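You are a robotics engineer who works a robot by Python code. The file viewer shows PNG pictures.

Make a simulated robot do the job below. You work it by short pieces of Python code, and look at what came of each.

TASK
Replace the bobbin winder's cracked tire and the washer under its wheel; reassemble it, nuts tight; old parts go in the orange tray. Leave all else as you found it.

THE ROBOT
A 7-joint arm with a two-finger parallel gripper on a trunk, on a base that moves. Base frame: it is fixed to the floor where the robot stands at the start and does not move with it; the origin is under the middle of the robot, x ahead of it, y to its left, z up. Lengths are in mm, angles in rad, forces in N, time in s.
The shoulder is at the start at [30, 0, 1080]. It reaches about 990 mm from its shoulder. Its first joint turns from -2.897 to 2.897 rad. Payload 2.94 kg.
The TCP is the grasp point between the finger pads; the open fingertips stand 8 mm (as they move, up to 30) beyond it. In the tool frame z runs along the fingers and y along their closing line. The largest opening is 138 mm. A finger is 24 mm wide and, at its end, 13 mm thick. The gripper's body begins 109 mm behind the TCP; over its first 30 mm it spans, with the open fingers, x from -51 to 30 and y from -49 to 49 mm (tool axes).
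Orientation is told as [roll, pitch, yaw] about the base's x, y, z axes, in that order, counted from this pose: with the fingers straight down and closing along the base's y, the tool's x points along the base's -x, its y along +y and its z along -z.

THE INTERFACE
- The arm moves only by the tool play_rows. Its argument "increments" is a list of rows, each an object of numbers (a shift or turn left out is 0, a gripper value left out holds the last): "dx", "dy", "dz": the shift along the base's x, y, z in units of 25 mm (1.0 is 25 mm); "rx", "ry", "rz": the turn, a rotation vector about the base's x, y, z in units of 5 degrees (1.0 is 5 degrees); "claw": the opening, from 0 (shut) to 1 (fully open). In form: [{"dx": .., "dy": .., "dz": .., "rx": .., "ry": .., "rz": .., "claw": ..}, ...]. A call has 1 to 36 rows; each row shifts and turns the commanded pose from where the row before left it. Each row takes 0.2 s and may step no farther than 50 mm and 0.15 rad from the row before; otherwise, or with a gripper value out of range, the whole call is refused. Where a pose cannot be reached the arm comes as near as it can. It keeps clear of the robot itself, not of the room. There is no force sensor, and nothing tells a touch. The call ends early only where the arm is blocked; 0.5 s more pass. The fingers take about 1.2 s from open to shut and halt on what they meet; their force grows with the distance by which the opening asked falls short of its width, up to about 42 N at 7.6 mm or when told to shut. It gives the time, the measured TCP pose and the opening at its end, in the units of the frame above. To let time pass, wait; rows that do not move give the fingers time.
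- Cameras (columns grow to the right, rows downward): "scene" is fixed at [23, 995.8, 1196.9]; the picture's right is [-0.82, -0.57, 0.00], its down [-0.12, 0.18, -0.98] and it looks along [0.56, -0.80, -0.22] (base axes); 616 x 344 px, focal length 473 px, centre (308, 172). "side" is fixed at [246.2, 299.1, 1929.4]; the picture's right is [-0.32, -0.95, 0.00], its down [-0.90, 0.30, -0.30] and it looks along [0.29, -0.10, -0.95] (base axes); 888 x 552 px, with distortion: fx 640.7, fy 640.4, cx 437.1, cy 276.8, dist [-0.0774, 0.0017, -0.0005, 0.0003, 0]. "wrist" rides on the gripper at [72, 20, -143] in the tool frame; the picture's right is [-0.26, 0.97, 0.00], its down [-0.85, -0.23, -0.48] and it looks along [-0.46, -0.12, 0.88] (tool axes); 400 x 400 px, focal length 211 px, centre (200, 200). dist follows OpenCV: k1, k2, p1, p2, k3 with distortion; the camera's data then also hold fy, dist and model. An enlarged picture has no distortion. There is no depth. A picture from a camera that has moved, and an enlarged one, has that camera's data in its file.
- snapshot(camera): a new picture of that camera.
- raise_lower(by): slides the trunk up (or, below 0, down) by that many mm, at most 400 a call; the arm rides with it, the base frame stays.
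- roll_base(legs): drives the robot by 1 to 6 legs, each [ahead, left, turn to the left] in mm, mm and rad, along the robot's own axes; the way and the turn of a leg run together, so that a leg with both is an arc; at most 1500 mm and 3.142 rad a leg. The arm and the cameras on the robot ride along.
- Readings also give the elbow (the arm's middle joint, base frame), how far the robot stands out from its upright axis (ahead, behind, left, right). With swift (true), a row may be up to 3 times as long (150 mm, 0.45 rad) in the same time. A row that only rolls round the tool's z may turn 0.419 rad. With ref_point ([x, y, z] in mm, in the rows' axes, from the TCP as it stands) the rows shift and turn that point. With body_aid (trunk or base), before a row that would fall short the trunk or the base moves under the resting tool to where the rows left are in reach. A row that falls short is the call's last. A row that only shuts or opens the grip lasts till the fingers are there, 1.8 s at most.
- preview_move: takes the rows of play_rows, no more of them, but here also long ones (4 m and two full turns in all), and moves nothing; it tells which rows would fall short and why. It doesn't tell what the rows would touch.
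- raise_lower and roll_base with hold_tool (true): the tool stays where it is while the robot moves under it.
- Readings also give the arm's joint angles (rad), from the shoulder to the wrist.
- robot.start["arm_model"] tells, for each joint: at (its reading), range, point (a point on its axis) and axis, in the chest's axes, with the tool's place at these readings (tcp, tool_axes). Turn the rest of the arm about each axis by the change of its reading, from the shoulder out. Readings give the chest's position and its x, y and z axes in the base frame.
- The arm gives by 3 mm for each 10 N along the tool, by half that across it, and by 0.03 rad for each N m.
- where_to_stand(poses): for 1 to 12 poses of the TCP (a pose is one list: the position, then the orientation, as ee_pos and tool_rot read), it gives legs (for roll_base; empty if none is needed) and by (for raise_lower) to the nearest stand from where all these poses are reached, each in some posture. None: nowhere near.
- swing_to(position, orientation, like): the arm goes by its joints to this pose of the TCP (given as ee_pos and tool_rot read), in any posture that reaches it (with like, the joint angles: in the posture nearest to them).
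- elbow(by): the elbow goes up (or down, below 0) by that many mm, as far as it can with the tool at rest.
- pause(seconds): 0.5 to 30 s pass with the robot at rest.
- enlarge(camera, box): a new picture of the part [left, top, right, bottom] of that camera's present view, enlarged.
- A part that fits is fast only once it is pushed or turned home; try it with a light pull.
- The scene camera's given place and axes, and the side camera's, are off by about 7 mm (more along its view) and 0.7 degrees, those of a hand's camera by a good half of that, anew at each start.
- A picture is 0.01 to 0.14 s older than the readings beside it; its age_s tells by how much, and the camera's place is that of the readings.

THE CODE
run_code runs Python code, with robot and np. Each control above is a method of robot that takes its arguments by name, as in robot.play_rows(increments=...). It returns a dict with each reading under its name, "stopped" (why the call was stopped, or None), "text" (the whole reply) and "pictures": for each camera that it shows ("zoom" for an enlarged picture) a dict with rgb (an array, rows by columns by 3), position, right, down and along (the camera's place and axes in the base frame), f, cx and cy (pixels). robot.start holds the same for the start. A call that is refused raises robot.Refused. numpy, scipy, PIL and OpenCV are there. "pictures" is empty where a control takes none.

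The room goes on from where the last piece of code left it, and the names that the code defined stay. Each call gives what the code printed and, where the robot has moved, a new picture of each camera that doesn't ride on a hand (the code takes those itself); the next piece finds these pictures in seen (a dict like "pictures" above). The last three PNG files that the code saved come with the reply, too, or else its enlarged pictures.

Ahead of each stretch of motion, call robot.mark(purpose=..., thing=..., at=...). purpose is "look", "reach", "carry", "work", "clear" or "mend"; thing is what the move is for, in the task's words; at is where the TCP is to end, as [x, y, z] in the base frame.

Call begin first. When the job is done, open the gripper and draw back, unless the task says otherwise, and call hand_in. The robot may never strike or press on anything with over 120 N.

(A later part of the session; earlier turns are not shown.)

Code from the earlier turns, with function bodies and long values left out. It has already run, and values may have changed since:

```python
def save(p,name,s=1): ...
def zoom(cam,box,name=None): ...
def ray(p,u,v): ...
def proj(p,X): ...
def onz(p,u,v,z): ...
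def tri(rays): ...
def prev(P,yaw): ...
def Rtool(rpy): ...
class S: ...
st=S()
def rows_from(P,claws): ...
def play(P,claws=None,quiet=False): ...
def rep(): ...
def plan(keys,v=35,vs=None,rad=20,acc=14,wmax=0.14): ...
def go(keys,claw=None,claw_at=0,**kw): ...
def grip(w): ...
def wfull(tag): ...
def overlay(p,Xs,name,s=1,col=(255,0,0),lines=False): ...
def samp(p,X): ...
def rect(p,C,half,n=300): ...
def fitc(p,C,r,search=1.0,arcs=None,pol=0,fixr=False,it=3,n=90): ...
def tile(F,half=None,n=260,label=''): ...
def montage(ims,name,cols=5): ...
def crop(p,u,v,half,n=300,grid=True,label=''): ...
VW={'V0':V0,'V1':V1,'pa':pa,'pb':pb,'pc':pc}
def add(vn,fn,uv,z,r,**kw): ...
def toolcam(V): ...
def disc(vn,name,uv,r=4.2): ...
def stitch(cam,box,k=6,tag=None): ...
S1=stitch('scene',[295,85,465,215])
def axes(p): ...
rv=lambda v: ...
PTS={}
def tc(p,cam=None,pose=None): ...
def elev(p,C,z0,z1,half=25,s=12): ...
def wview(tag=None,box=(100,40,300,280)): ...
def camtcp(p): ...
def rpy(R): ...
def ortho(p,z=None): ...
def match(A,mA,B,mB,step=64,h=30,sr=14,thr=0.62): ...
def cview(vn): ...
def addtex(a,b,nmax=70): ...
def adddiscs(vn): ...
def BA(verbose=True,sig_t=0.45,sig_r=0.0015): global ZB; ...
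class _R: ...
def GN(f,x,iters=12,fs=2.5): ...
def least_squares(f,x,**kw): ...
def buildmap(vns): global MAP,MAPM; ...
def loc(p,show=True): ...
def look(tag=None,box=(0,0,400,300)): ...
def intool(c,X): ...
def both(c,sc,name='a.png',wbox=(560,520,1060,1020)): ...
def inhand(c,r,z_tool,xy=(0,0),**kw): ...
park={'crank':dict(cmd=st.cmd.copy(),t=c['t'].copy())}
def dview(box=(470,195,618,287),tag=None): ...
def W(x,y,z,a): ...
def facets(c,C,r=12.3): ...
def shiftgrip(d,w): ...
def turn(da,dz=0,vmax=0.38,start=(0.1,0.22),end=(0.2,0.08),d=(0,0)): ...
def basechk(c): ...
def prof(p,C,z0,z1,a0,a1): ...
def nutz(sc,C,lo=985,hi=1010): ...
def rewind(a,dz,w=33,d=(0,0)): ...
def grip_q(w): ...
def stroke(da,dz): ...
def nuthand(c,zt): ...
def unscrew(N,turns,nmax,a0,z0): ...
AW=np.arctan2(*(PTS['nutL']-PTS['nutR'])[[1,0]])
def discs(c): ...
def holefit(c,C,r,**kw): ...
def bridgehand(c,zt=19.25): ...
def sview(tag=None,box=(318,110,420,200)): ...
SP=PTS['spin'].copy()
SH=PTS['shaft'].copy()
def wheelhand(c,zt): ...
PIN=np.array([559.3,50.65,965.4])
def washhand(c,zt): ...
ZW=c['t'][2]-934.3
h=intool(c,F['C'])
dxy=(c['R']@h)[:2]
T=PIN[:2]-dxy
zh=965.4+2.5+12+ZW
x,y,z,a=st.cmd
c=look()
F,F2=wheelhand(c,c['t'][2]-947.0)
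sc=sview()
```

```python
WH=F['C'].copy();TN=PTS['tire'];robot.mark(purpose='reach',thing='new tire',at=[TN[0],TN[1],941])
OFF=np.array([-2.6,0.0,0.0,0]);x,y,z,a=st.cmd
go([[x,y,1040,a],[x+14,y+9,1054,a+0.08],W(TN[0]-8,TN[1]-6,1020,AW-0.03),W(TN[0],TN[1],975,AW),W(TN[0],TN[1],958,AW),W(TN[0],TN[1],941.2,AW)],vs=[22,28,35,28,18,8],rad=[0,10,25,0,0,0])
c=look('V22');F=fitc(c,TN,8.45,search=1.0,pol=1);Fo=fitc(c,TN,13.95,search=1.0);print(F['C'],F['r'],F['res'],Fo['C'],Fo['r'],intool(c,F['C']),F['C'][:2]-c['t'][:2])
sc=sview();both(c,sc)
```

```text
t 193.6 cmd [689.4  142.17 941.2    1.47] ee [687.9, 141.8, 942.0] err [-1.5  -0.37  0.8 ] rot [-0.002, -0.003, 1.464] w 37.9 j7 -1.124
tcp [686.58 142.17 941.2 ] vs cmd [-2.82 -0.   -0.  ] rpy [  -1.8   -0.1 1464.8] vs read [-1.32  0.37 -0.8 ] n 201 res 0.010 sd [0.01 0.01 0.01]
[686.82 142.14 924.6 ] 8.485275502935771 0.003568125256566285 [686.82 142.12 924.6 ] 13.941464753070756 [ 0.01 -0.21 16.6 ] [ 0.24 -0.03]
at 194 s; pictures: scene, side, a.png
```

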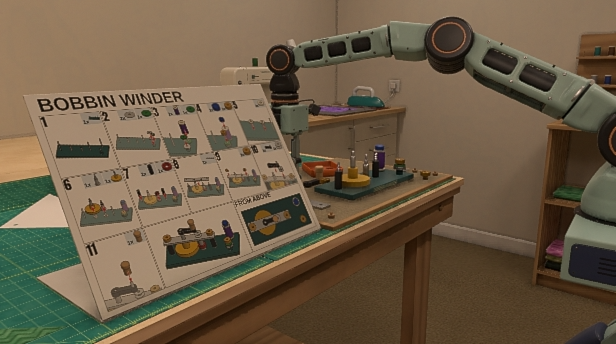

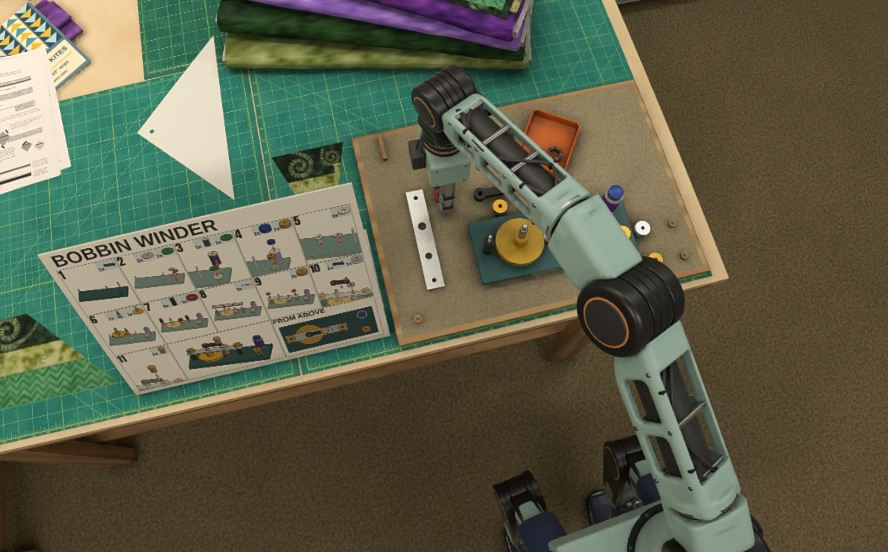

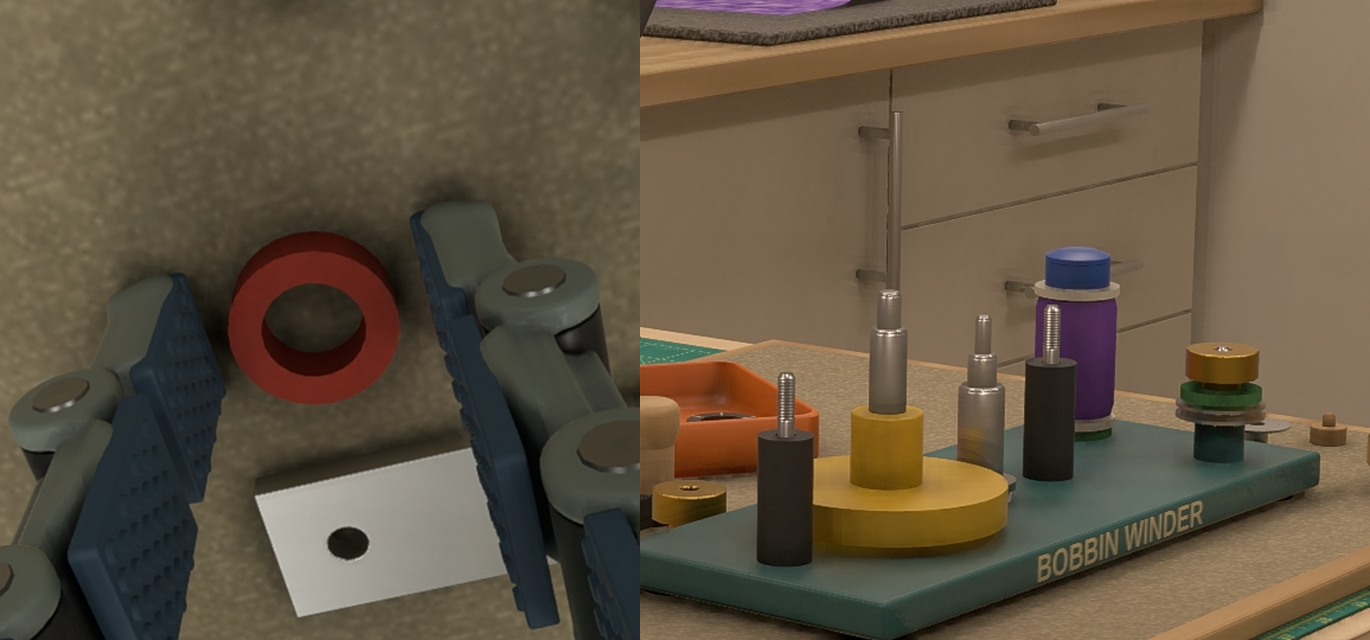

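```python
grip(22.5)
c=look();ZT=c['t'][2]-924.6
def tirehand(c,zt):
    Fo,ho=inhand(c,13.95,zt,search=0.9,arcs=[(40,130),(200,320)]);F,h=inhand(c,8.48,zt,search=0.8,arcs=[(160,360)]);print('hole',h,'r %.2f e %.2f'%(F['r'],F['res']),'rim',ho,'r %.2f e %.2f'%(Fo['r'],Fo['res']));return F,Fo
F,Fo=tirehand(c,ZT);dxy=(c['R']@intool(c,F['C']))[:2]
robot.mark(purpose='carry',thing='new tire',at=[SP[0],SP[1],964])
OFF=np.array([-2.1,0.0,-0.3,0]);x,y,z,a=st.cmd;T=np.array([553.45,-3.6])-dxy
go([[x,y,968,a],[x-25,y-35,1045,a],W(T[0]+12,T[1]+2,1052,a),W(T[0],T[1],1035,a),W(T[0],T[1],1020,a),W(T[0],T[1],999.6,a)],vs=[14,32,35,20,14,8],rad=[10,30,10,5,0,0])
c=look();F,Fo=tirehand(c,ZT);Ft=fitc(c,[SP[0],SP[1],995.2],1.8,search=0.7);print('tip',Ft['C'],Ft['r'],Ft['C'][:2]-Fo['C'][:2]);sc=sview();both(c,sc);elev(sc,SP,935,1005,25,10).save('b.png')
```

```text
t 194.4 cmd [689.4  142.17 941.2    1.47] ee [687.9, 141.6, 942.0] err [-1.5  -0.57  0.8 ] rot [-0.002, -0.003, 1.464] w 27.5 j7 -1.122
tcp [686.63 141.97 941.19] vs cmd [-2.77 -0.2  -0.01] rpy [  -2.3   -0.4 1464.6] vs read [-1.27  0.37 -0.81] n 205 res 0.011 sd [0.01 0.01 0.01]
hole [-0.26  0.04 16.59] r 8.50 e 0.00 rim [-0.22  0.05 16.59] r 13.93 e 0.01
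t 197.5 cmd [555.53  -3.87 999.9    1.47] ee [553.1, -5.4, 1001.0] err [-2.43 -1.53  1.1 ] rot [-0.002, -0.004, 1.464] w 27.5 j7 -1.295
tcp [552.75  -3.77 999.34] vs cmd [-2.78  0.1  -0.56] rpy [  -2.    -0.6 1464.6] vs read [-0.35  1.63 -1.66] n 228 res 0.009 sd [0.01 0.01 0.01]
hole [-0.29  0.02 16.59] r 8.50 e 0.04 rim [-0.2   0.04 16.59] r 13.93 e 0.02
tip [553.    -3.94 995.2 ] 1.8538794146123667 [ 0.24 -0.39]
at 198 s; pictures: scene, side, a.png, b.png
```

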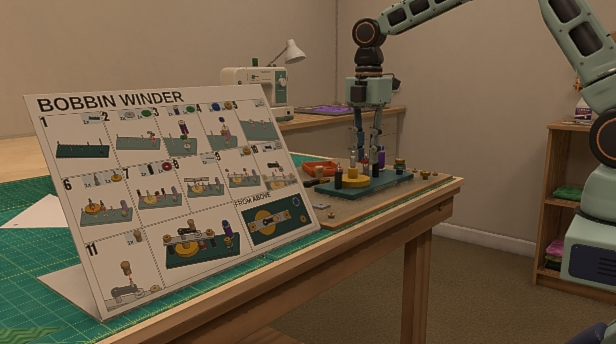

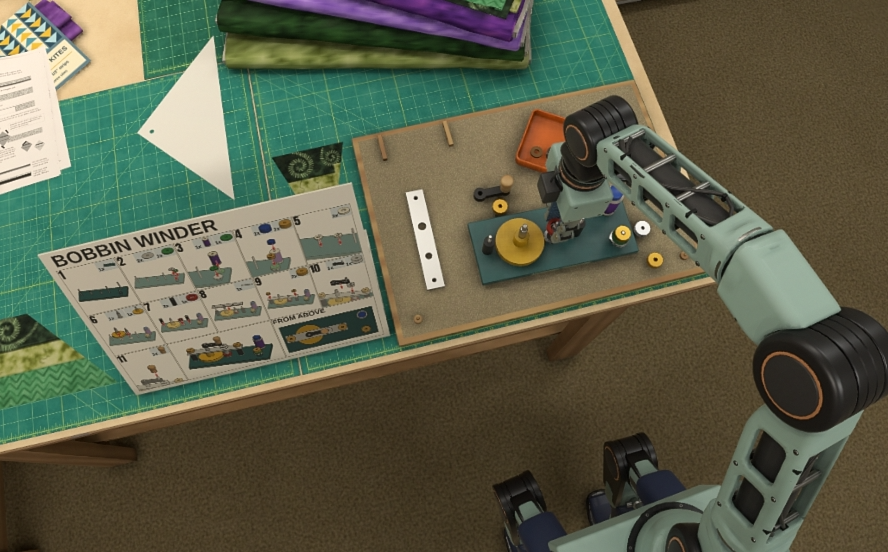

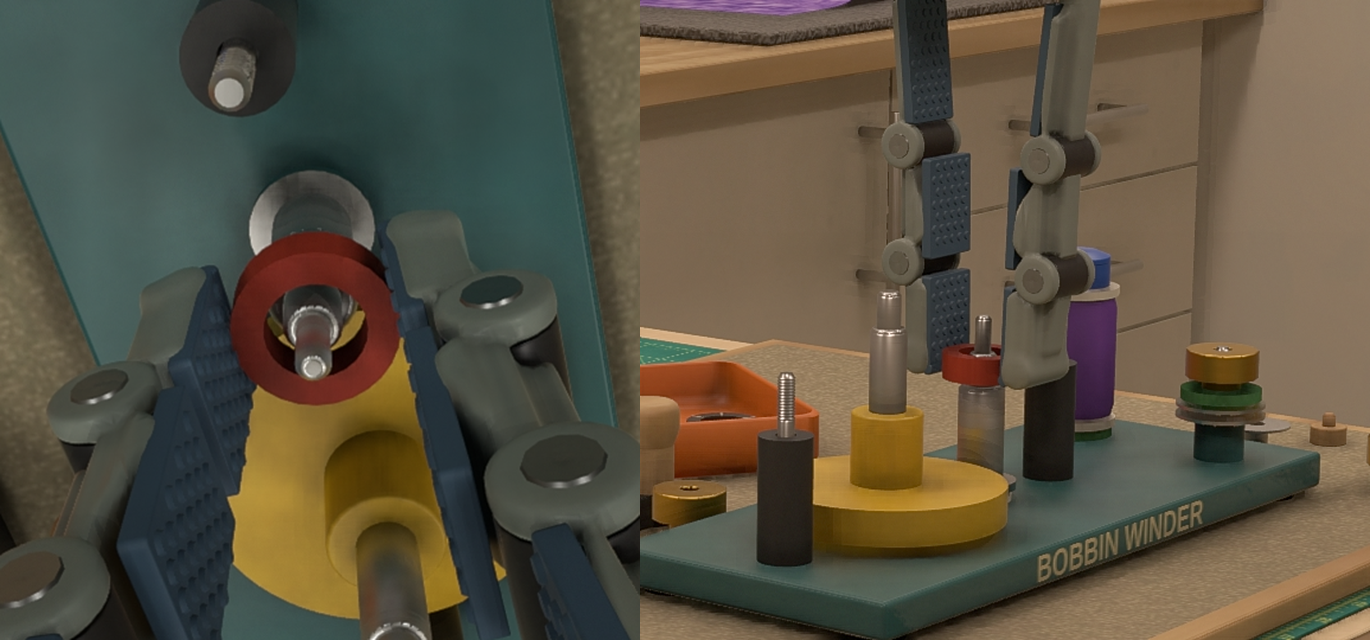

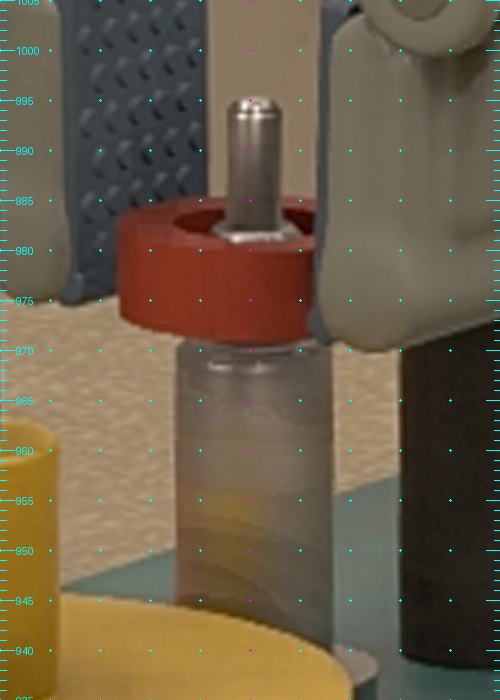

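```python
SPN=Ft['C'].copy();x,y,z,a=st.cmd;y-=0.4;x+=0.0
play([[x,y,z-1,a],[x,y,z-2.5,a],[x,y,z-4.5,a],[x,y,z-7,a],[x,y,z-9,a]])
c=look();F,Fo=tirehand(c,ZT);print(SPN[:2]-Fo['C'][:2])
assert c['t'][2]-st.cmd[2]<0.9
go([[x,y,976,a],[x,y,964.3,a]],vs=[6,3],rad=0)
c=look();F,Fo=tirehand(c,ZT);print(Fo['C'],np.linalg.norm(Fo['C'][:2]-WH[:2]));sc=sview();both(c,sc);elev(sc,SP,925,1000,25,10).save('b.png')
```

```text
t 198.8 cmd [555.53  -4.27 990.9    1.47] ee [553.2, -5.4, 990.7] err [-2.33 -1.13 -0.2 ] rot [-0.002, -0.003, 1.464] w 27.5 j7 -1.292
tcp [552.5   -3.83 990.47] vs cmd [-3.03  0.44 -0.43] rpy [  -2.1   -0.  1464.5] vs read [-0.7   1.57 -0.23] n 225 res 0.010 sd [0.01 0.01 0.01]
hole [-0.39  0.02 16.59] r 8.50 e 0.06 rim [-0.22  0.02 16.59] r 13.92 e 0.02
[ 0.47 -0.33]
t 200.5 cmd [555.53  -4.27 964.3    1.47] ee [553.6, -6.1, 965.2] err [-1.93 -1.83  0.9 ] rot [-0.002, -0.003, 1.464] w 27.5 j7 -1.279
tcp [552.65  -3.76 964.14] vs cmd [-2.88  0.51 -0.16] rpy [  -1.5   -0.2 1464.5] vs read [-0.95  2.34 -1.06] n 170 res 0.009 sd [0.01 0.01 0.01]
hole [-0.25  0.03 16.59] r 8.53 e 0.05 rim [-0.27  0.06 16.59] r 13.96 e 0.04
[552.64  -3.48 947.55] 54.85433952232272
at 201 s; pictures: scene, side, a.png, b.png
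```

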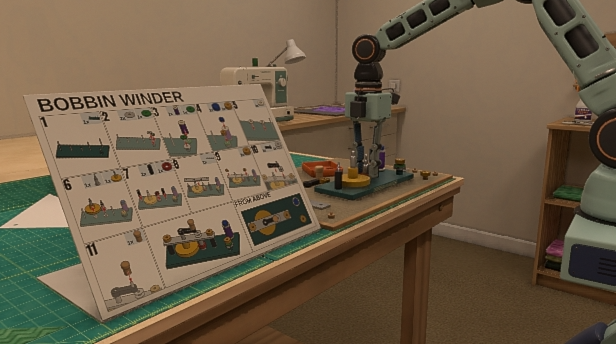

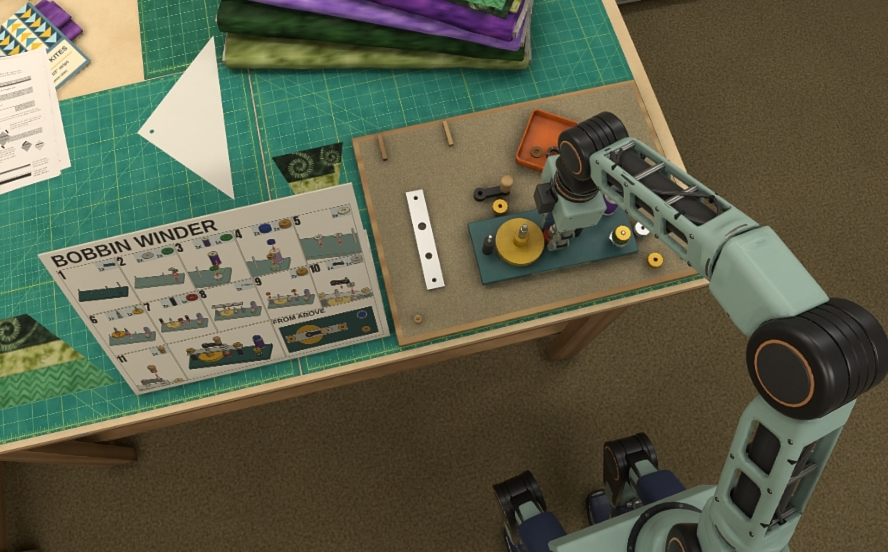

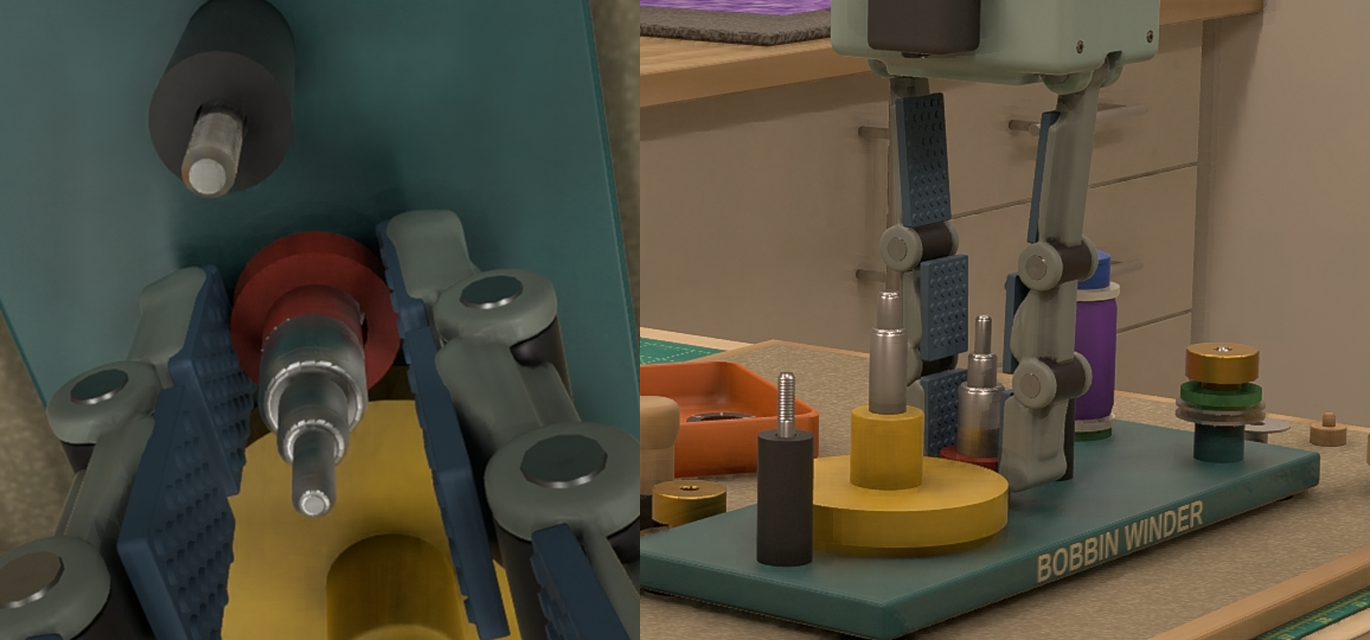

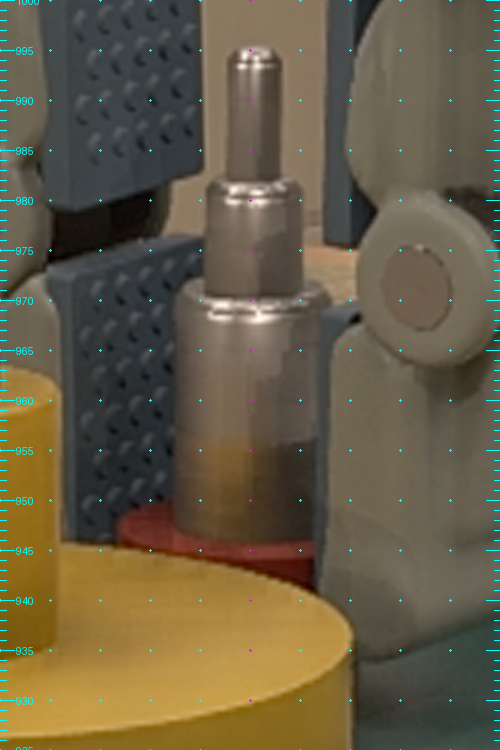

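```python
robot.mark(purpose='work',thing='new tire',at=[SP[0],SP[1],963.9])
x,y,z,a=st.cmd;x+=0.5;y-=0.2
play([[x,y,z-1.2,a],[x,y,z-2.6,a],[x,y,z-3.8,a]])
c=look();F,Fo=tirehand(c,ZT);zs=c['t'][2];print('pressed',Fo['C'])
play([[x,y,z-1.5,a],[x,y,zs+0.8,a],[x,y,zs+1.4,a]])
c=look();F,Fo=tirehand(c,ZT);print('pulled',Fo['C'],c['t'][2]-zs);sc=sview();elev(sc,SP,925,1000,25,10).save('a.png')
```

```text
t 201.2 cmd [556.03  -4.47 960.5    1.47] ee [554.0, -6.5, 964.8] err [-2.03 -2.03  4.3 ] rot [-0.004, -0.004, 1.464] w 27.5 j7 -1.279
tcp [553.04  -4.14 963.76] vs cmd [-2.98  0.33  3.26] rpy [  -4.2   -0.9 1464.3] vs read [-0.96  2.36 -1.04] n 172 res 0.008 sd [0.01 0.01 0.01]
hole [-0.25  0.04 16.59] r 8.53 e 0.05 rim [-0.26  0.06 16.59] r 13.96 e 0.03
pressed [553.08  -3.87 947.17]
t 202.1 cmd [556.03  -4.47 965.16   1.47] ee [554.1, -5.5, 965.6] err [-1.93 -1.03  0.44] rot [-0.002, -0.003, 1.464] w 27.5 j7 -1.281
tcp [552.99  -4.34 964.97] vs cmd [-3.03  0.12 -0.18] rpy [  -2.2   -0.2 1464.4] vs read [-1.11  1.16 -0.63] n 170 res 0.009 sd [0.01 0.01 0.01]
hole [-0.24  0.05 16.59] r 8.51 e 0.05 rim [-0.27  0.07 16.59] r 13.95 e 0.03
pulled [552.99  -4.07 948.38] 1.2155744668392572
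at 202 s; pictures: scene, side, a.png
```

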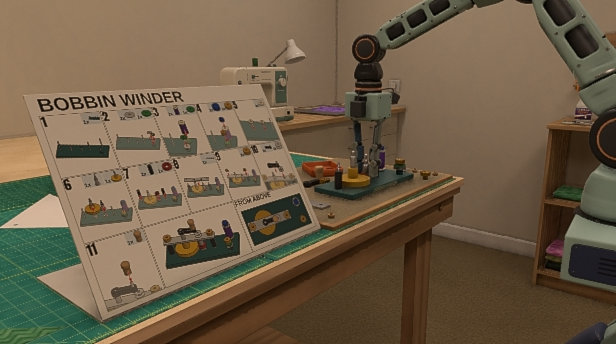

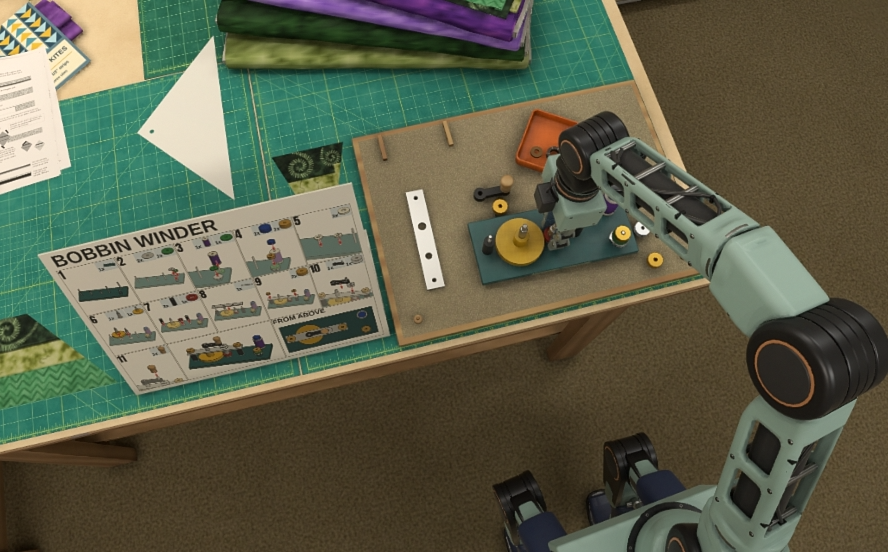

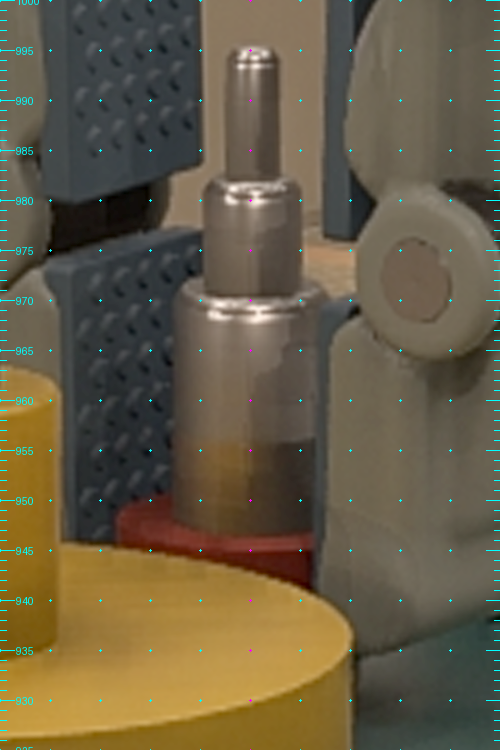

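```python
x,y,z,a=st.cmd
play([[x+0.35,y+0.45,963.2,a]])
robot.mark(purpose='clear',thing='new tire',at=[SP[0],SP[1],1035])
grip(38)
c=look();Fo=fitc(c,[SP[0],SP[1],947.25],13.95,search=1.0,arcs=[(170,370)]);Ft=fitc(c,[SP[0],SP[1],995.2],1.8,search=0.8);print('tire',Fo['C'],Fo['r'],'tip',Ft['C']);SPN=Ft['C'].copy()
# bridge as it lies (its top is at 921.35)
cb=loc(VW['V17'],False);H=park['bridge']['holes'];cam=cb['position']
HB={k:cam+(v-cam)*(921.35-cam[2])/(v[2]-cam[2]) for k,v in H.items()};print(HB,np.linalg.norm(HB['R']-HB['L']))
mid=(HB['R']+HB['L'])/2;ab=np.arctan2(*(HB['L']-HB['R'])[[1,0]]);print(mid,ab)
robot.mark(purpose='reach',thing='bridge',at=[mid[0],mid[1],941])
OFF=np.array([-2.2,-0.1,-0.1,0]);x,y,z,a=st.cmd
go([[x,y,1030,a],[x+6,y+12,1052,a-0.1],W(mid[0]-8,mid[1]-20,1045,ab+0.2),W(mid[0],mid[1],990,ab),W(mid[0],mid[1],960,ab),W(mid[0],mid[1],942.5,ab)],vs=[22,28,35,28,18,8],rad=[0,10,25,0,0,0],claw=40,claw_at=0.3)
c=look();o=bridgehand(c,c['t'][2]-921.35);sc=sview();both(c,sc,wbox=(400,300,1200,1100))
```

```text
t 202.5 cmd [556.38  -4.02 963.2    1.47] ee [554.4, -5.7, 964.8] err [-1.98 -1.68  1.6 ] rot [-0.002, -0.003, 1.464] w 27.5 j7 -1.281
t 203.1 cmd [556.38  -4.02 963.2    1.47] ee [553.8, -6.0, 963.4] err [-2.58 -1.98  0.2 ] rot [-0.002, -0.003, 1.464] w 37.6 j7 -1.279
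tcp [552.95  -4.34 962.9 ] vs cmd [-3.42 -0.32 -0.3 ] rpy [  -2.4   -0.3 1464.4] vs read [-0.85  1.66 -0.5 ] n 162 res 0.009 sd [0.01 0.01 0.01]
tire [553.12  -4.   947.25] 13.993944371210185 tip [553.25  -4.22 995.2 ]
{'R': array([546.34, 203.26, 921.35]), 'spin': array([589.52, 198.68, 921.35]), 'shaft': array([643.64, 192.94, 921.35]), 'L': array([697.26, 187.23, 921.35])} 151.76793472663104
[621.8  195.25 921.35] -0.10580355010605416
t 207.7 cmd [624.   195.35 942.6   -0.11] ee [622.5, 194.9, 942.3] err [-1.5  -0.45 -0.3 ] rot [0.001, -0.004, -0.101] w 39.8 j7 0.49
tcp [621.39 194.74 942.44] vs cmd [-2.61 -0.61 -0.16] rpy [  -0.3   -1.3 -102. ] vs read [-1.11 -0.16  0.14] n 123 res 0.011 sd [0.01 0.01 0.01]
R [546.34 203.26 921.25] r 3.81 e 0.04 [75.56  0.84 21.09]
spin [589.53 198.68 921.31] r 5.91 e 0.03 [32.13  0.68 21.09]
shaft [643.61 192.95 921.38] r 7.13 e 0.05 [-22.26   0.48  21.09]
L [697.18 187.26 921.45] r 3.74 e 0.06 [-76.13   0.28  21.09]
at 208 s; pictures: scene, side, a.png
```

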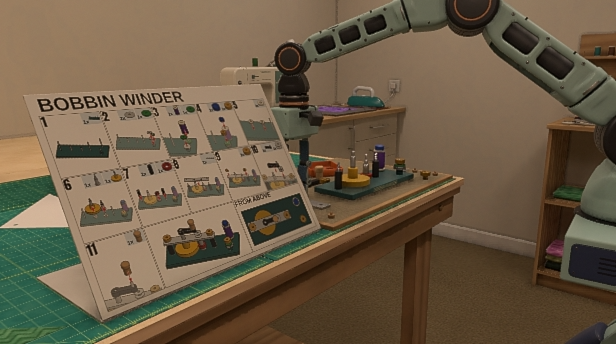

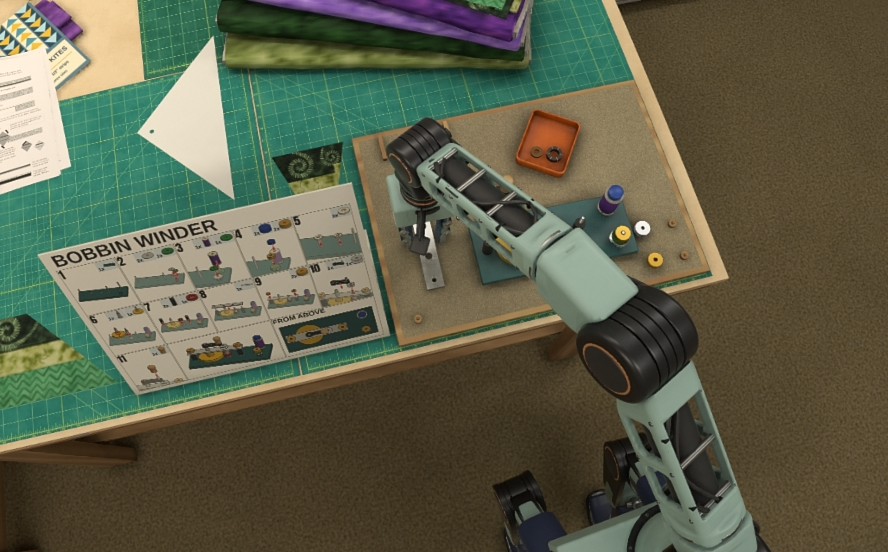

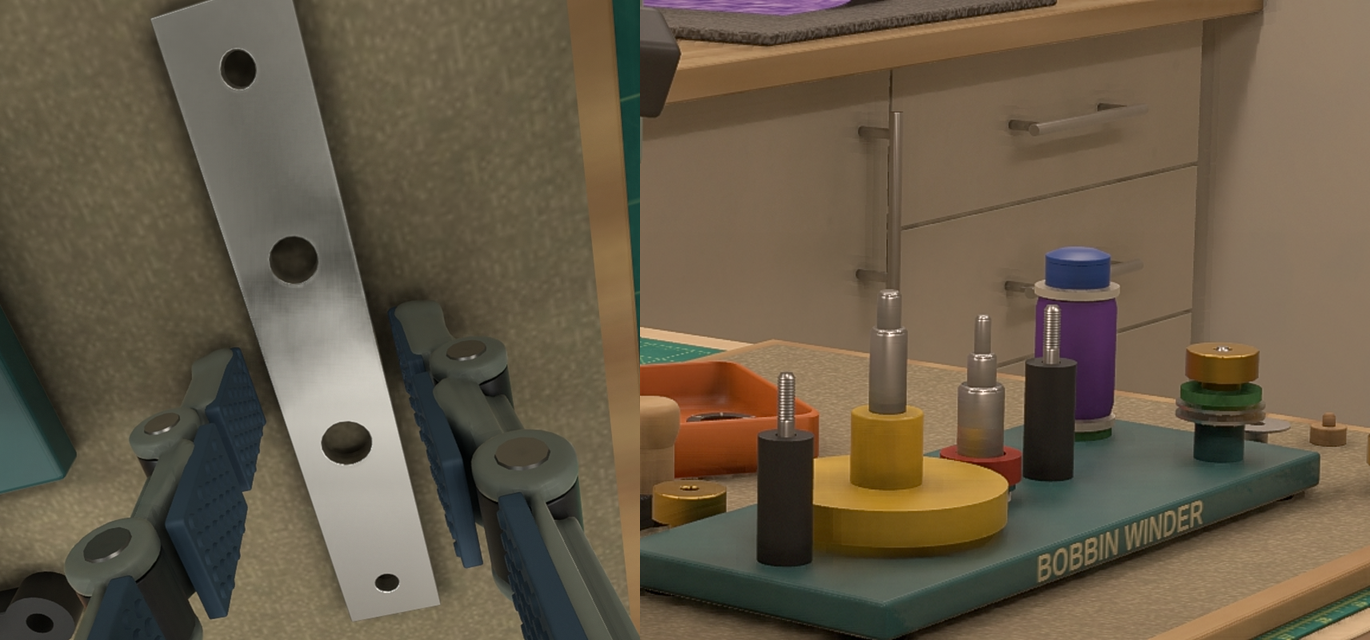

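```python
q=st.cmd+[0.3,0.35,-1.65,-0.002];play([q,q],[None,0])
c=look();ZBR=c['t'][2]-921.35;o=bridgehand(c,ZBR);print(ZBR)
assert 29<st.last['gripper_width']<31.5
def bridgepose(c,o):
    m=(o['R']['C']+o['L']['C'])/2;v=o['L']['C']-o['R']['C'];return m,np.arctan2(v[1],v[0]),np.linalg.norm(v)
m,ang,L=bridgepose(c,o);hm=intool(c,m);dyaw=ang-rpy(c['R'])[2];print(hm,dyaw,L)
MID=(PTS['nutL']+PTS['nutR'])/2
robot.mark(purpose='carry',thing='bridge',at=[MID[0],MID[1],998])
OFF=np.array([-2.6,0.1,-0.4,0]);x,y,z,a=st.cmd;a1=AW-dyaw;T=MID[:2]-(Rtool([0,0,a1])@hm)[:2]
go([[x,y,960,a],[x-1,y-3,1030,a+0.08],W(T[0]+6,T[1]+14,1058,a1-0.08),W(T[0],T[1],1052,a1),W(T[0],T[1],1040,a1)],vs=[10,28,35,14,6],rad=[0,25,8,5,0])
c=look();o=bridgehand(c,ZBR);m,ang,L=bridgepose(c,o);print(MID[:2]-m[:2],AW-ang,L);sc=sview();both(c,sc,wbox=(400,300,1200,1100))
```

```text
t 208.6 cmd [624.3  195.7  940.95  -0.11] ee [622.8, 194.5, 942.1] err [-1.5  -1.2   1.15] rot [-0.001, -0.002, -0.11] w 30.0 j7 0.497
tcp [621.49 194.41 941.27] vs cmd [-2.81 -1.29  0.32] rpy [  -0.5   -1.5 -110.7] vs read [-1.31 -0.09 -0.83] n 124 res 0.012 sd [0.01 0.01 0.01]
R [546.16 202.65 921.24] r 3.81 e 0.02 [75.81 -0.12 19.92]
spin [589.34 197.94 921.3 ] r 5.91 e 0.03 [32.37 -0.03 19.92]
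shaft [643.42 192.04 921.38] r 7.13 e 0.03 [-22.03   0.09  19.92]
L [696.95 186.19 921.46] r 3.75 e 0.01 [-75.87   0.19  19.92]
19.915774679133847
[-0.03  0.04 19.92] 0.001979524423417728 151.6829359593142
t 212.7 cmd [ 559.55   28.75 1040.4     1.46] ee [557.8, 27.6, 1040.6] err [-1.75 -1.15  0.2 ] rot [-0.002, -0.002, 1.464] w 30.0 j7 -1.241
tcp [ 556.56   28.95 1039.96] vs cmd [-3.    0.2  -0.44] rpy [  -2.6   -0.7 1462.8] vs read [-1.24  1.35 -0.64] n 304 res 0.009 sd [0.01 0.01 0.01]
R [ 548.52  -46.4  1019.99] r 3.85 e 0.04 [75.79 -0.07 19.92]
spin [ 553.13   -3.21 1020.02] r 5.94 e 0.04 [32.35 -0.   19.92]
shaft [ 558.91   50.88 1020.06] r 7.10 e 0.04 [-22.04   0.07  19.92]
L [ 564.59  104.33 1020.1 ] r 3.79 e 0.03 [-75.8    0.2   19.92]
[ 0.37 -0.09] 0.0010130856890411266 151.5809611885622
at 213 s; pictures: scene, side, a.png
```

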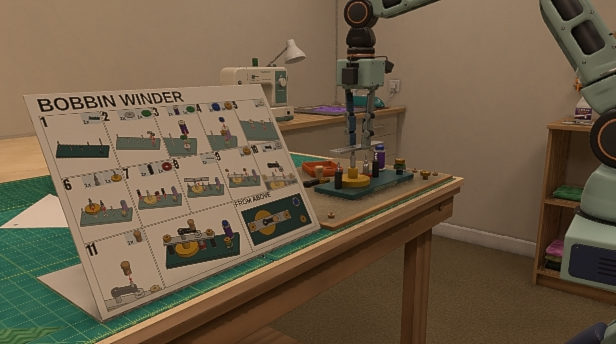

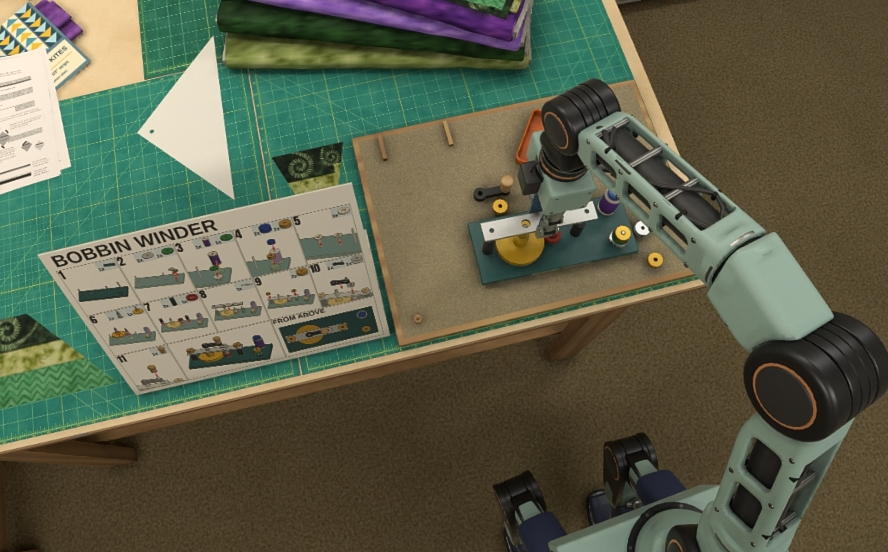

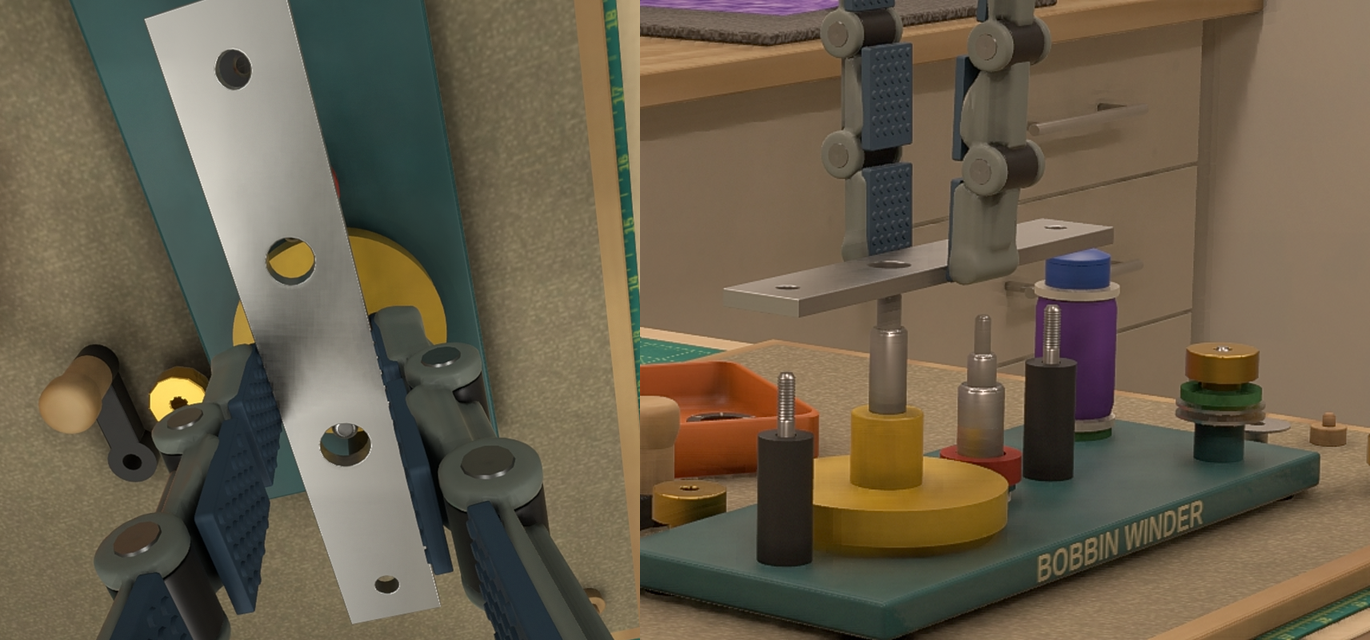

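```python
x,y,z,a=st.cmd;x+=0.3;y-=0.3;a+=0.001
go([[x,y,1020.6,a]],v=5)
c=look();o=bridgehand(c,ZBR);m,ang,L=bridgepose(c,o);d=MID[:2]-m[:2]+[0,-0.2];print(d,AW-ang,L)
assert np.abs(d).max()<1 and abs(AW-ang)<0.006 and c['t'][2]-st.cmd[2]<0.9
x+=d[0]*0.8;y+=d[1]*0.8;z=st.cmd[2]
play([[x,y,z-1,a],[x,y,z-2.5,a],[x,y,z-4.5,a],[x,y,z-7,a],[x,y,z-9,a]])
c=look();sc=sview();both(c,sc,wbox=(400,300,1200,1100))
```

```text
t 213.9 cmd [ 559.85   28.45 1020.6     1.46] ee [558.4, 27.8, 1019.4] err [-1.45 -0.65 -1.2 ] rot [-0.002, -0.002, 1.464] w 30.0 j7 -1.232
tcp [ 557.15   28.99 1019.87] vs cmd [-2.7   0.54 -0.73] rpy [  -2.2   -0.6 1462. ] vs read [-1.25  1.19  0.47] n 289 res 0.010 sd [0.01 0.01 0.01]
R [549.05 -46.35 999.91] r 3.83 e 0.04 [75.79 -0.08 19.92]
spin [553.71  -3.15 999.93] r 5.93 e 0.05 [32.33 -0.03 19.92]
shaft [559.52  50.95 999.96] r 7.10 e 0.01 [-22.07   0.07  19.92]
L [ 565.23  104.36 1000.  ] r 3.79 e 0.04 [-75.79   0.19  19.92]
[-0.22 -0.32] 0.0017345992510842123 151.57533657803148
t 215.4 cmd [ 559.68   28.19 1011.6     1.46] ee [558.1, 26.9, 1011.9] err [-1.58 -1.29  0.3 ] rot [-0.002, -0.002, 1.464] w 30.0 j7 -1.232
tcp [ 556.73   27.89 1011.68] vs cmd [-2.95 -0.3   0.08] rpy [  -2.6   -0.6 1462.1] vs read [-1.37  0.99 -0.22] n 276 res 0.009 sd [0.01 0.01 0.01]
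at 215 s; pictures: scene, side, a.png
```

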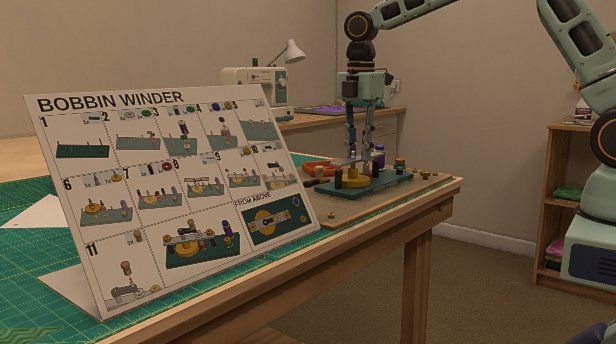

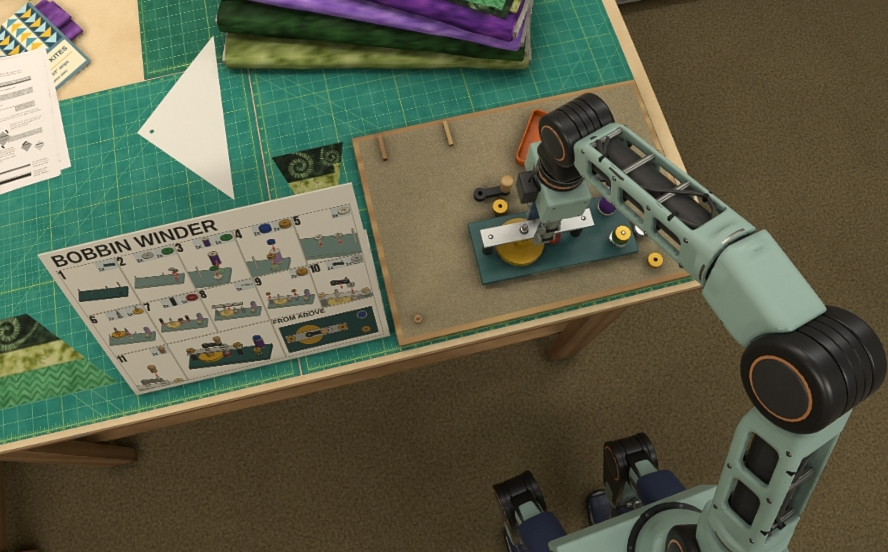

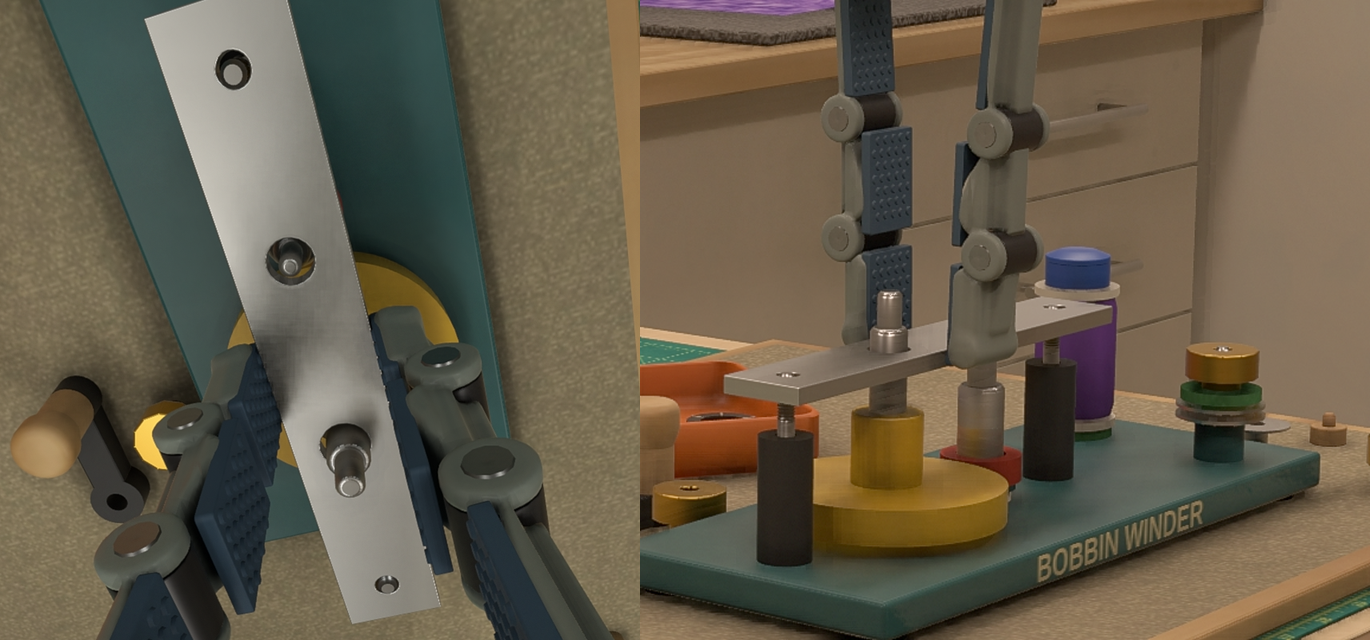

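```python
x,y,z,a=st.cmd;x+=0.15;y+=0.55
play([[x,y,z-2,a],[x,y,z-5,a],[x,y,z-8,a],[x,y,z-11,a],[x,y,998.6,a],[x,y,997.2,a]])
c=look();sc=sview();both(c,sc,wbox=(400,300,1200,1100))
montage([elev(p,C,965,1000,22,10) for p in(sc,tc(S1)) for C in (PTS['nutL'],PTS['nutR'])],'b.png',4)
```

```text
t 216.8 cmd [559.83  28.74 997.2    1.46] ee [558.5, 27.7, 999.3] err [-1.33 -1.04  2.1 ] rot [-0.003, -0.002, 1.464] w 30.0 j7 -1.227
tcp [556.78  28.34 998.16] vs cmd [-3.04 -0.4   0.96] rpy [  -3.2   -1.6 1462.5] vs read [-1.72  0.64 -1.14] n 252 res 0.009 sd [0.01 0.01 0.01]
at 217 s; pictures: scene, side, a.png, b.png
```

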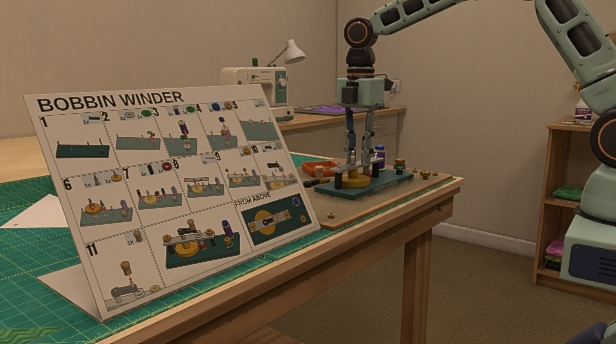

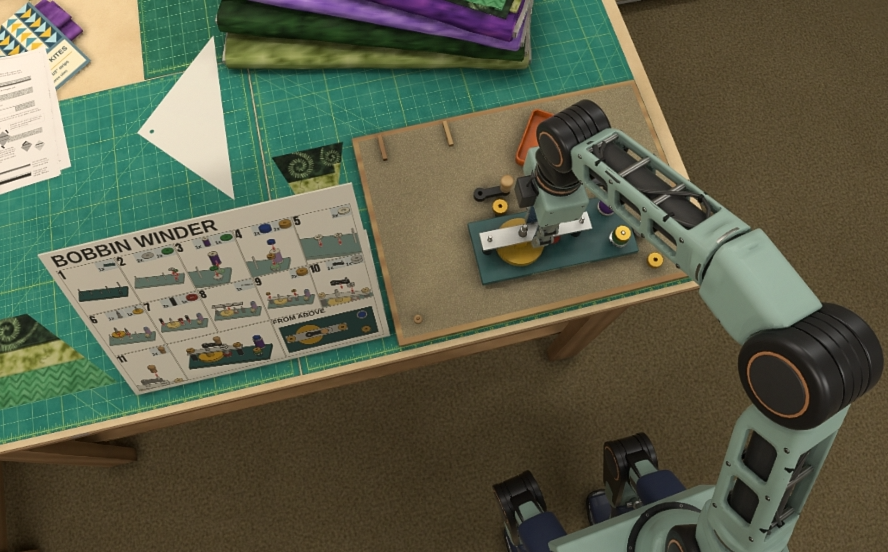

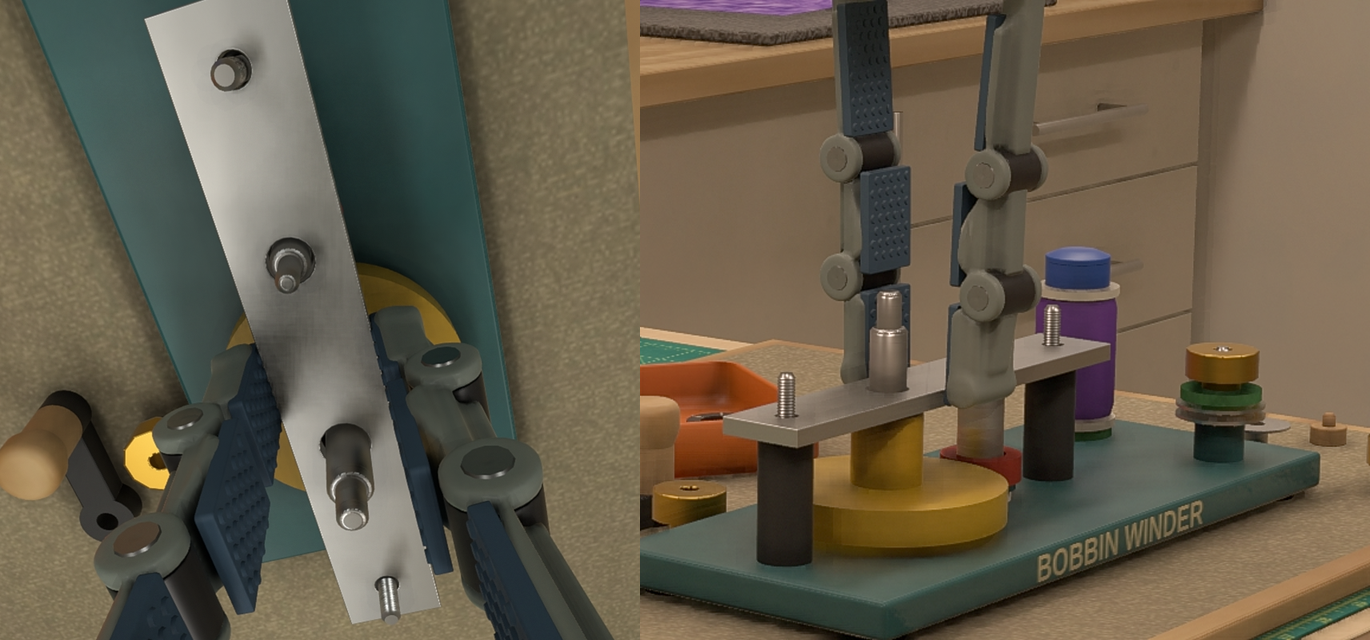

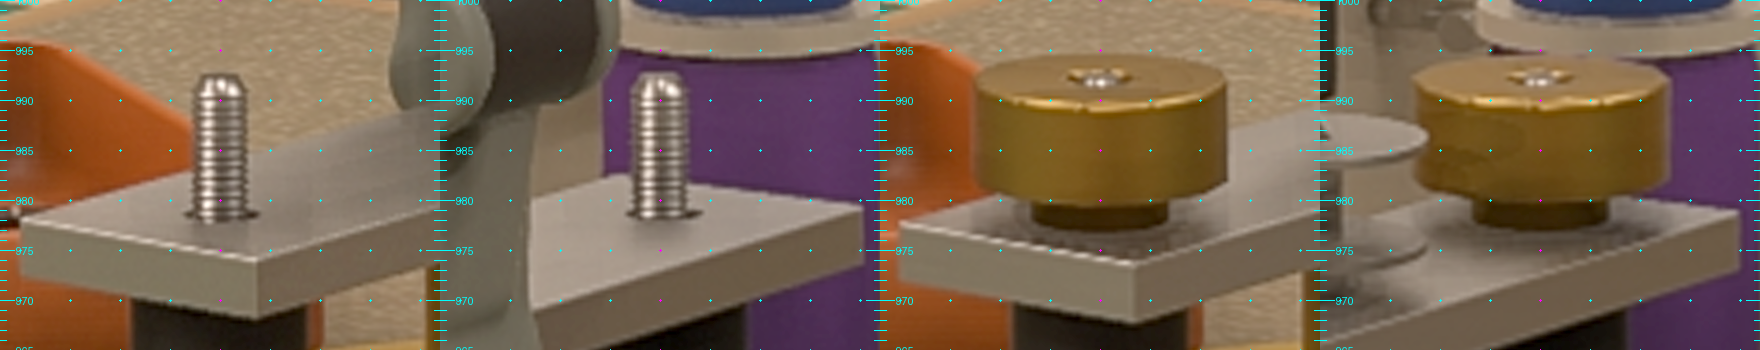

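```python
robot.mark(purpose='clear',thing='bridge',at=[MID[0],MID[1],1045])
grip(40)
C=park['nutL']['C'];robot.mark(purpose='reach',thing='left nut',at=[C[0],C[1],950])
OFF=np.array([-2.75,-0.2,0.0,0]);x,y,z,a=st.cmd;a1=3.045
go([[x,y,1038,a],[x+8,y+2,1052,a+0.25],W(C[0]-2,C[1],1030,a1-0.06),W(C[0],C[1],995,a1),W(C[0],C[1],970,a1),W(C[0],C[1],950.0,a1)],vs=[18,25,30,22,16,8],rad=[0,6,15,0,0,0],claw=33,claw_at=0.4)
c=look();ph,am,F=facets(c,[C[0],C[1],936.4]);print(ph,F['C'],F['r'],F['C'][:2]-c['t'][:2]);sc=sview(box=(295,130,397,205));both(c,sc)
```

```text
t 217.3 cmd [559.83  28.74 997.2    1.46] ee [557.1, 28.1, 997.9] err [-2.73 -0.64  0.7 ] rot [-0.002, -0.002, 1.464] w 40.3 j7 -1.225
t 221.8 cmd [634.33  58.01 950.     3.04] ee [631.7, 56.3, 950.4] err [-2.63 -1.71  0.4 ] rot [-0.001, -0.005, 3.051] w 32.7 j7 -2.634
tcp [630.25  57.39 950.18] vs cmd [-4.08 -0.62  0.18] rpy [  -0.4   -5.1 3048.4] vs read [-1.45  1.09 -0.22] n 207 res 0.010 sd [0.01 0.01 0.01]
1.1156699159836851 [631.6   57.79 936.4 ] 12.370570878066543 [1.35 0.4 ]
at 222 s; pictures: scene, side, a.png
```

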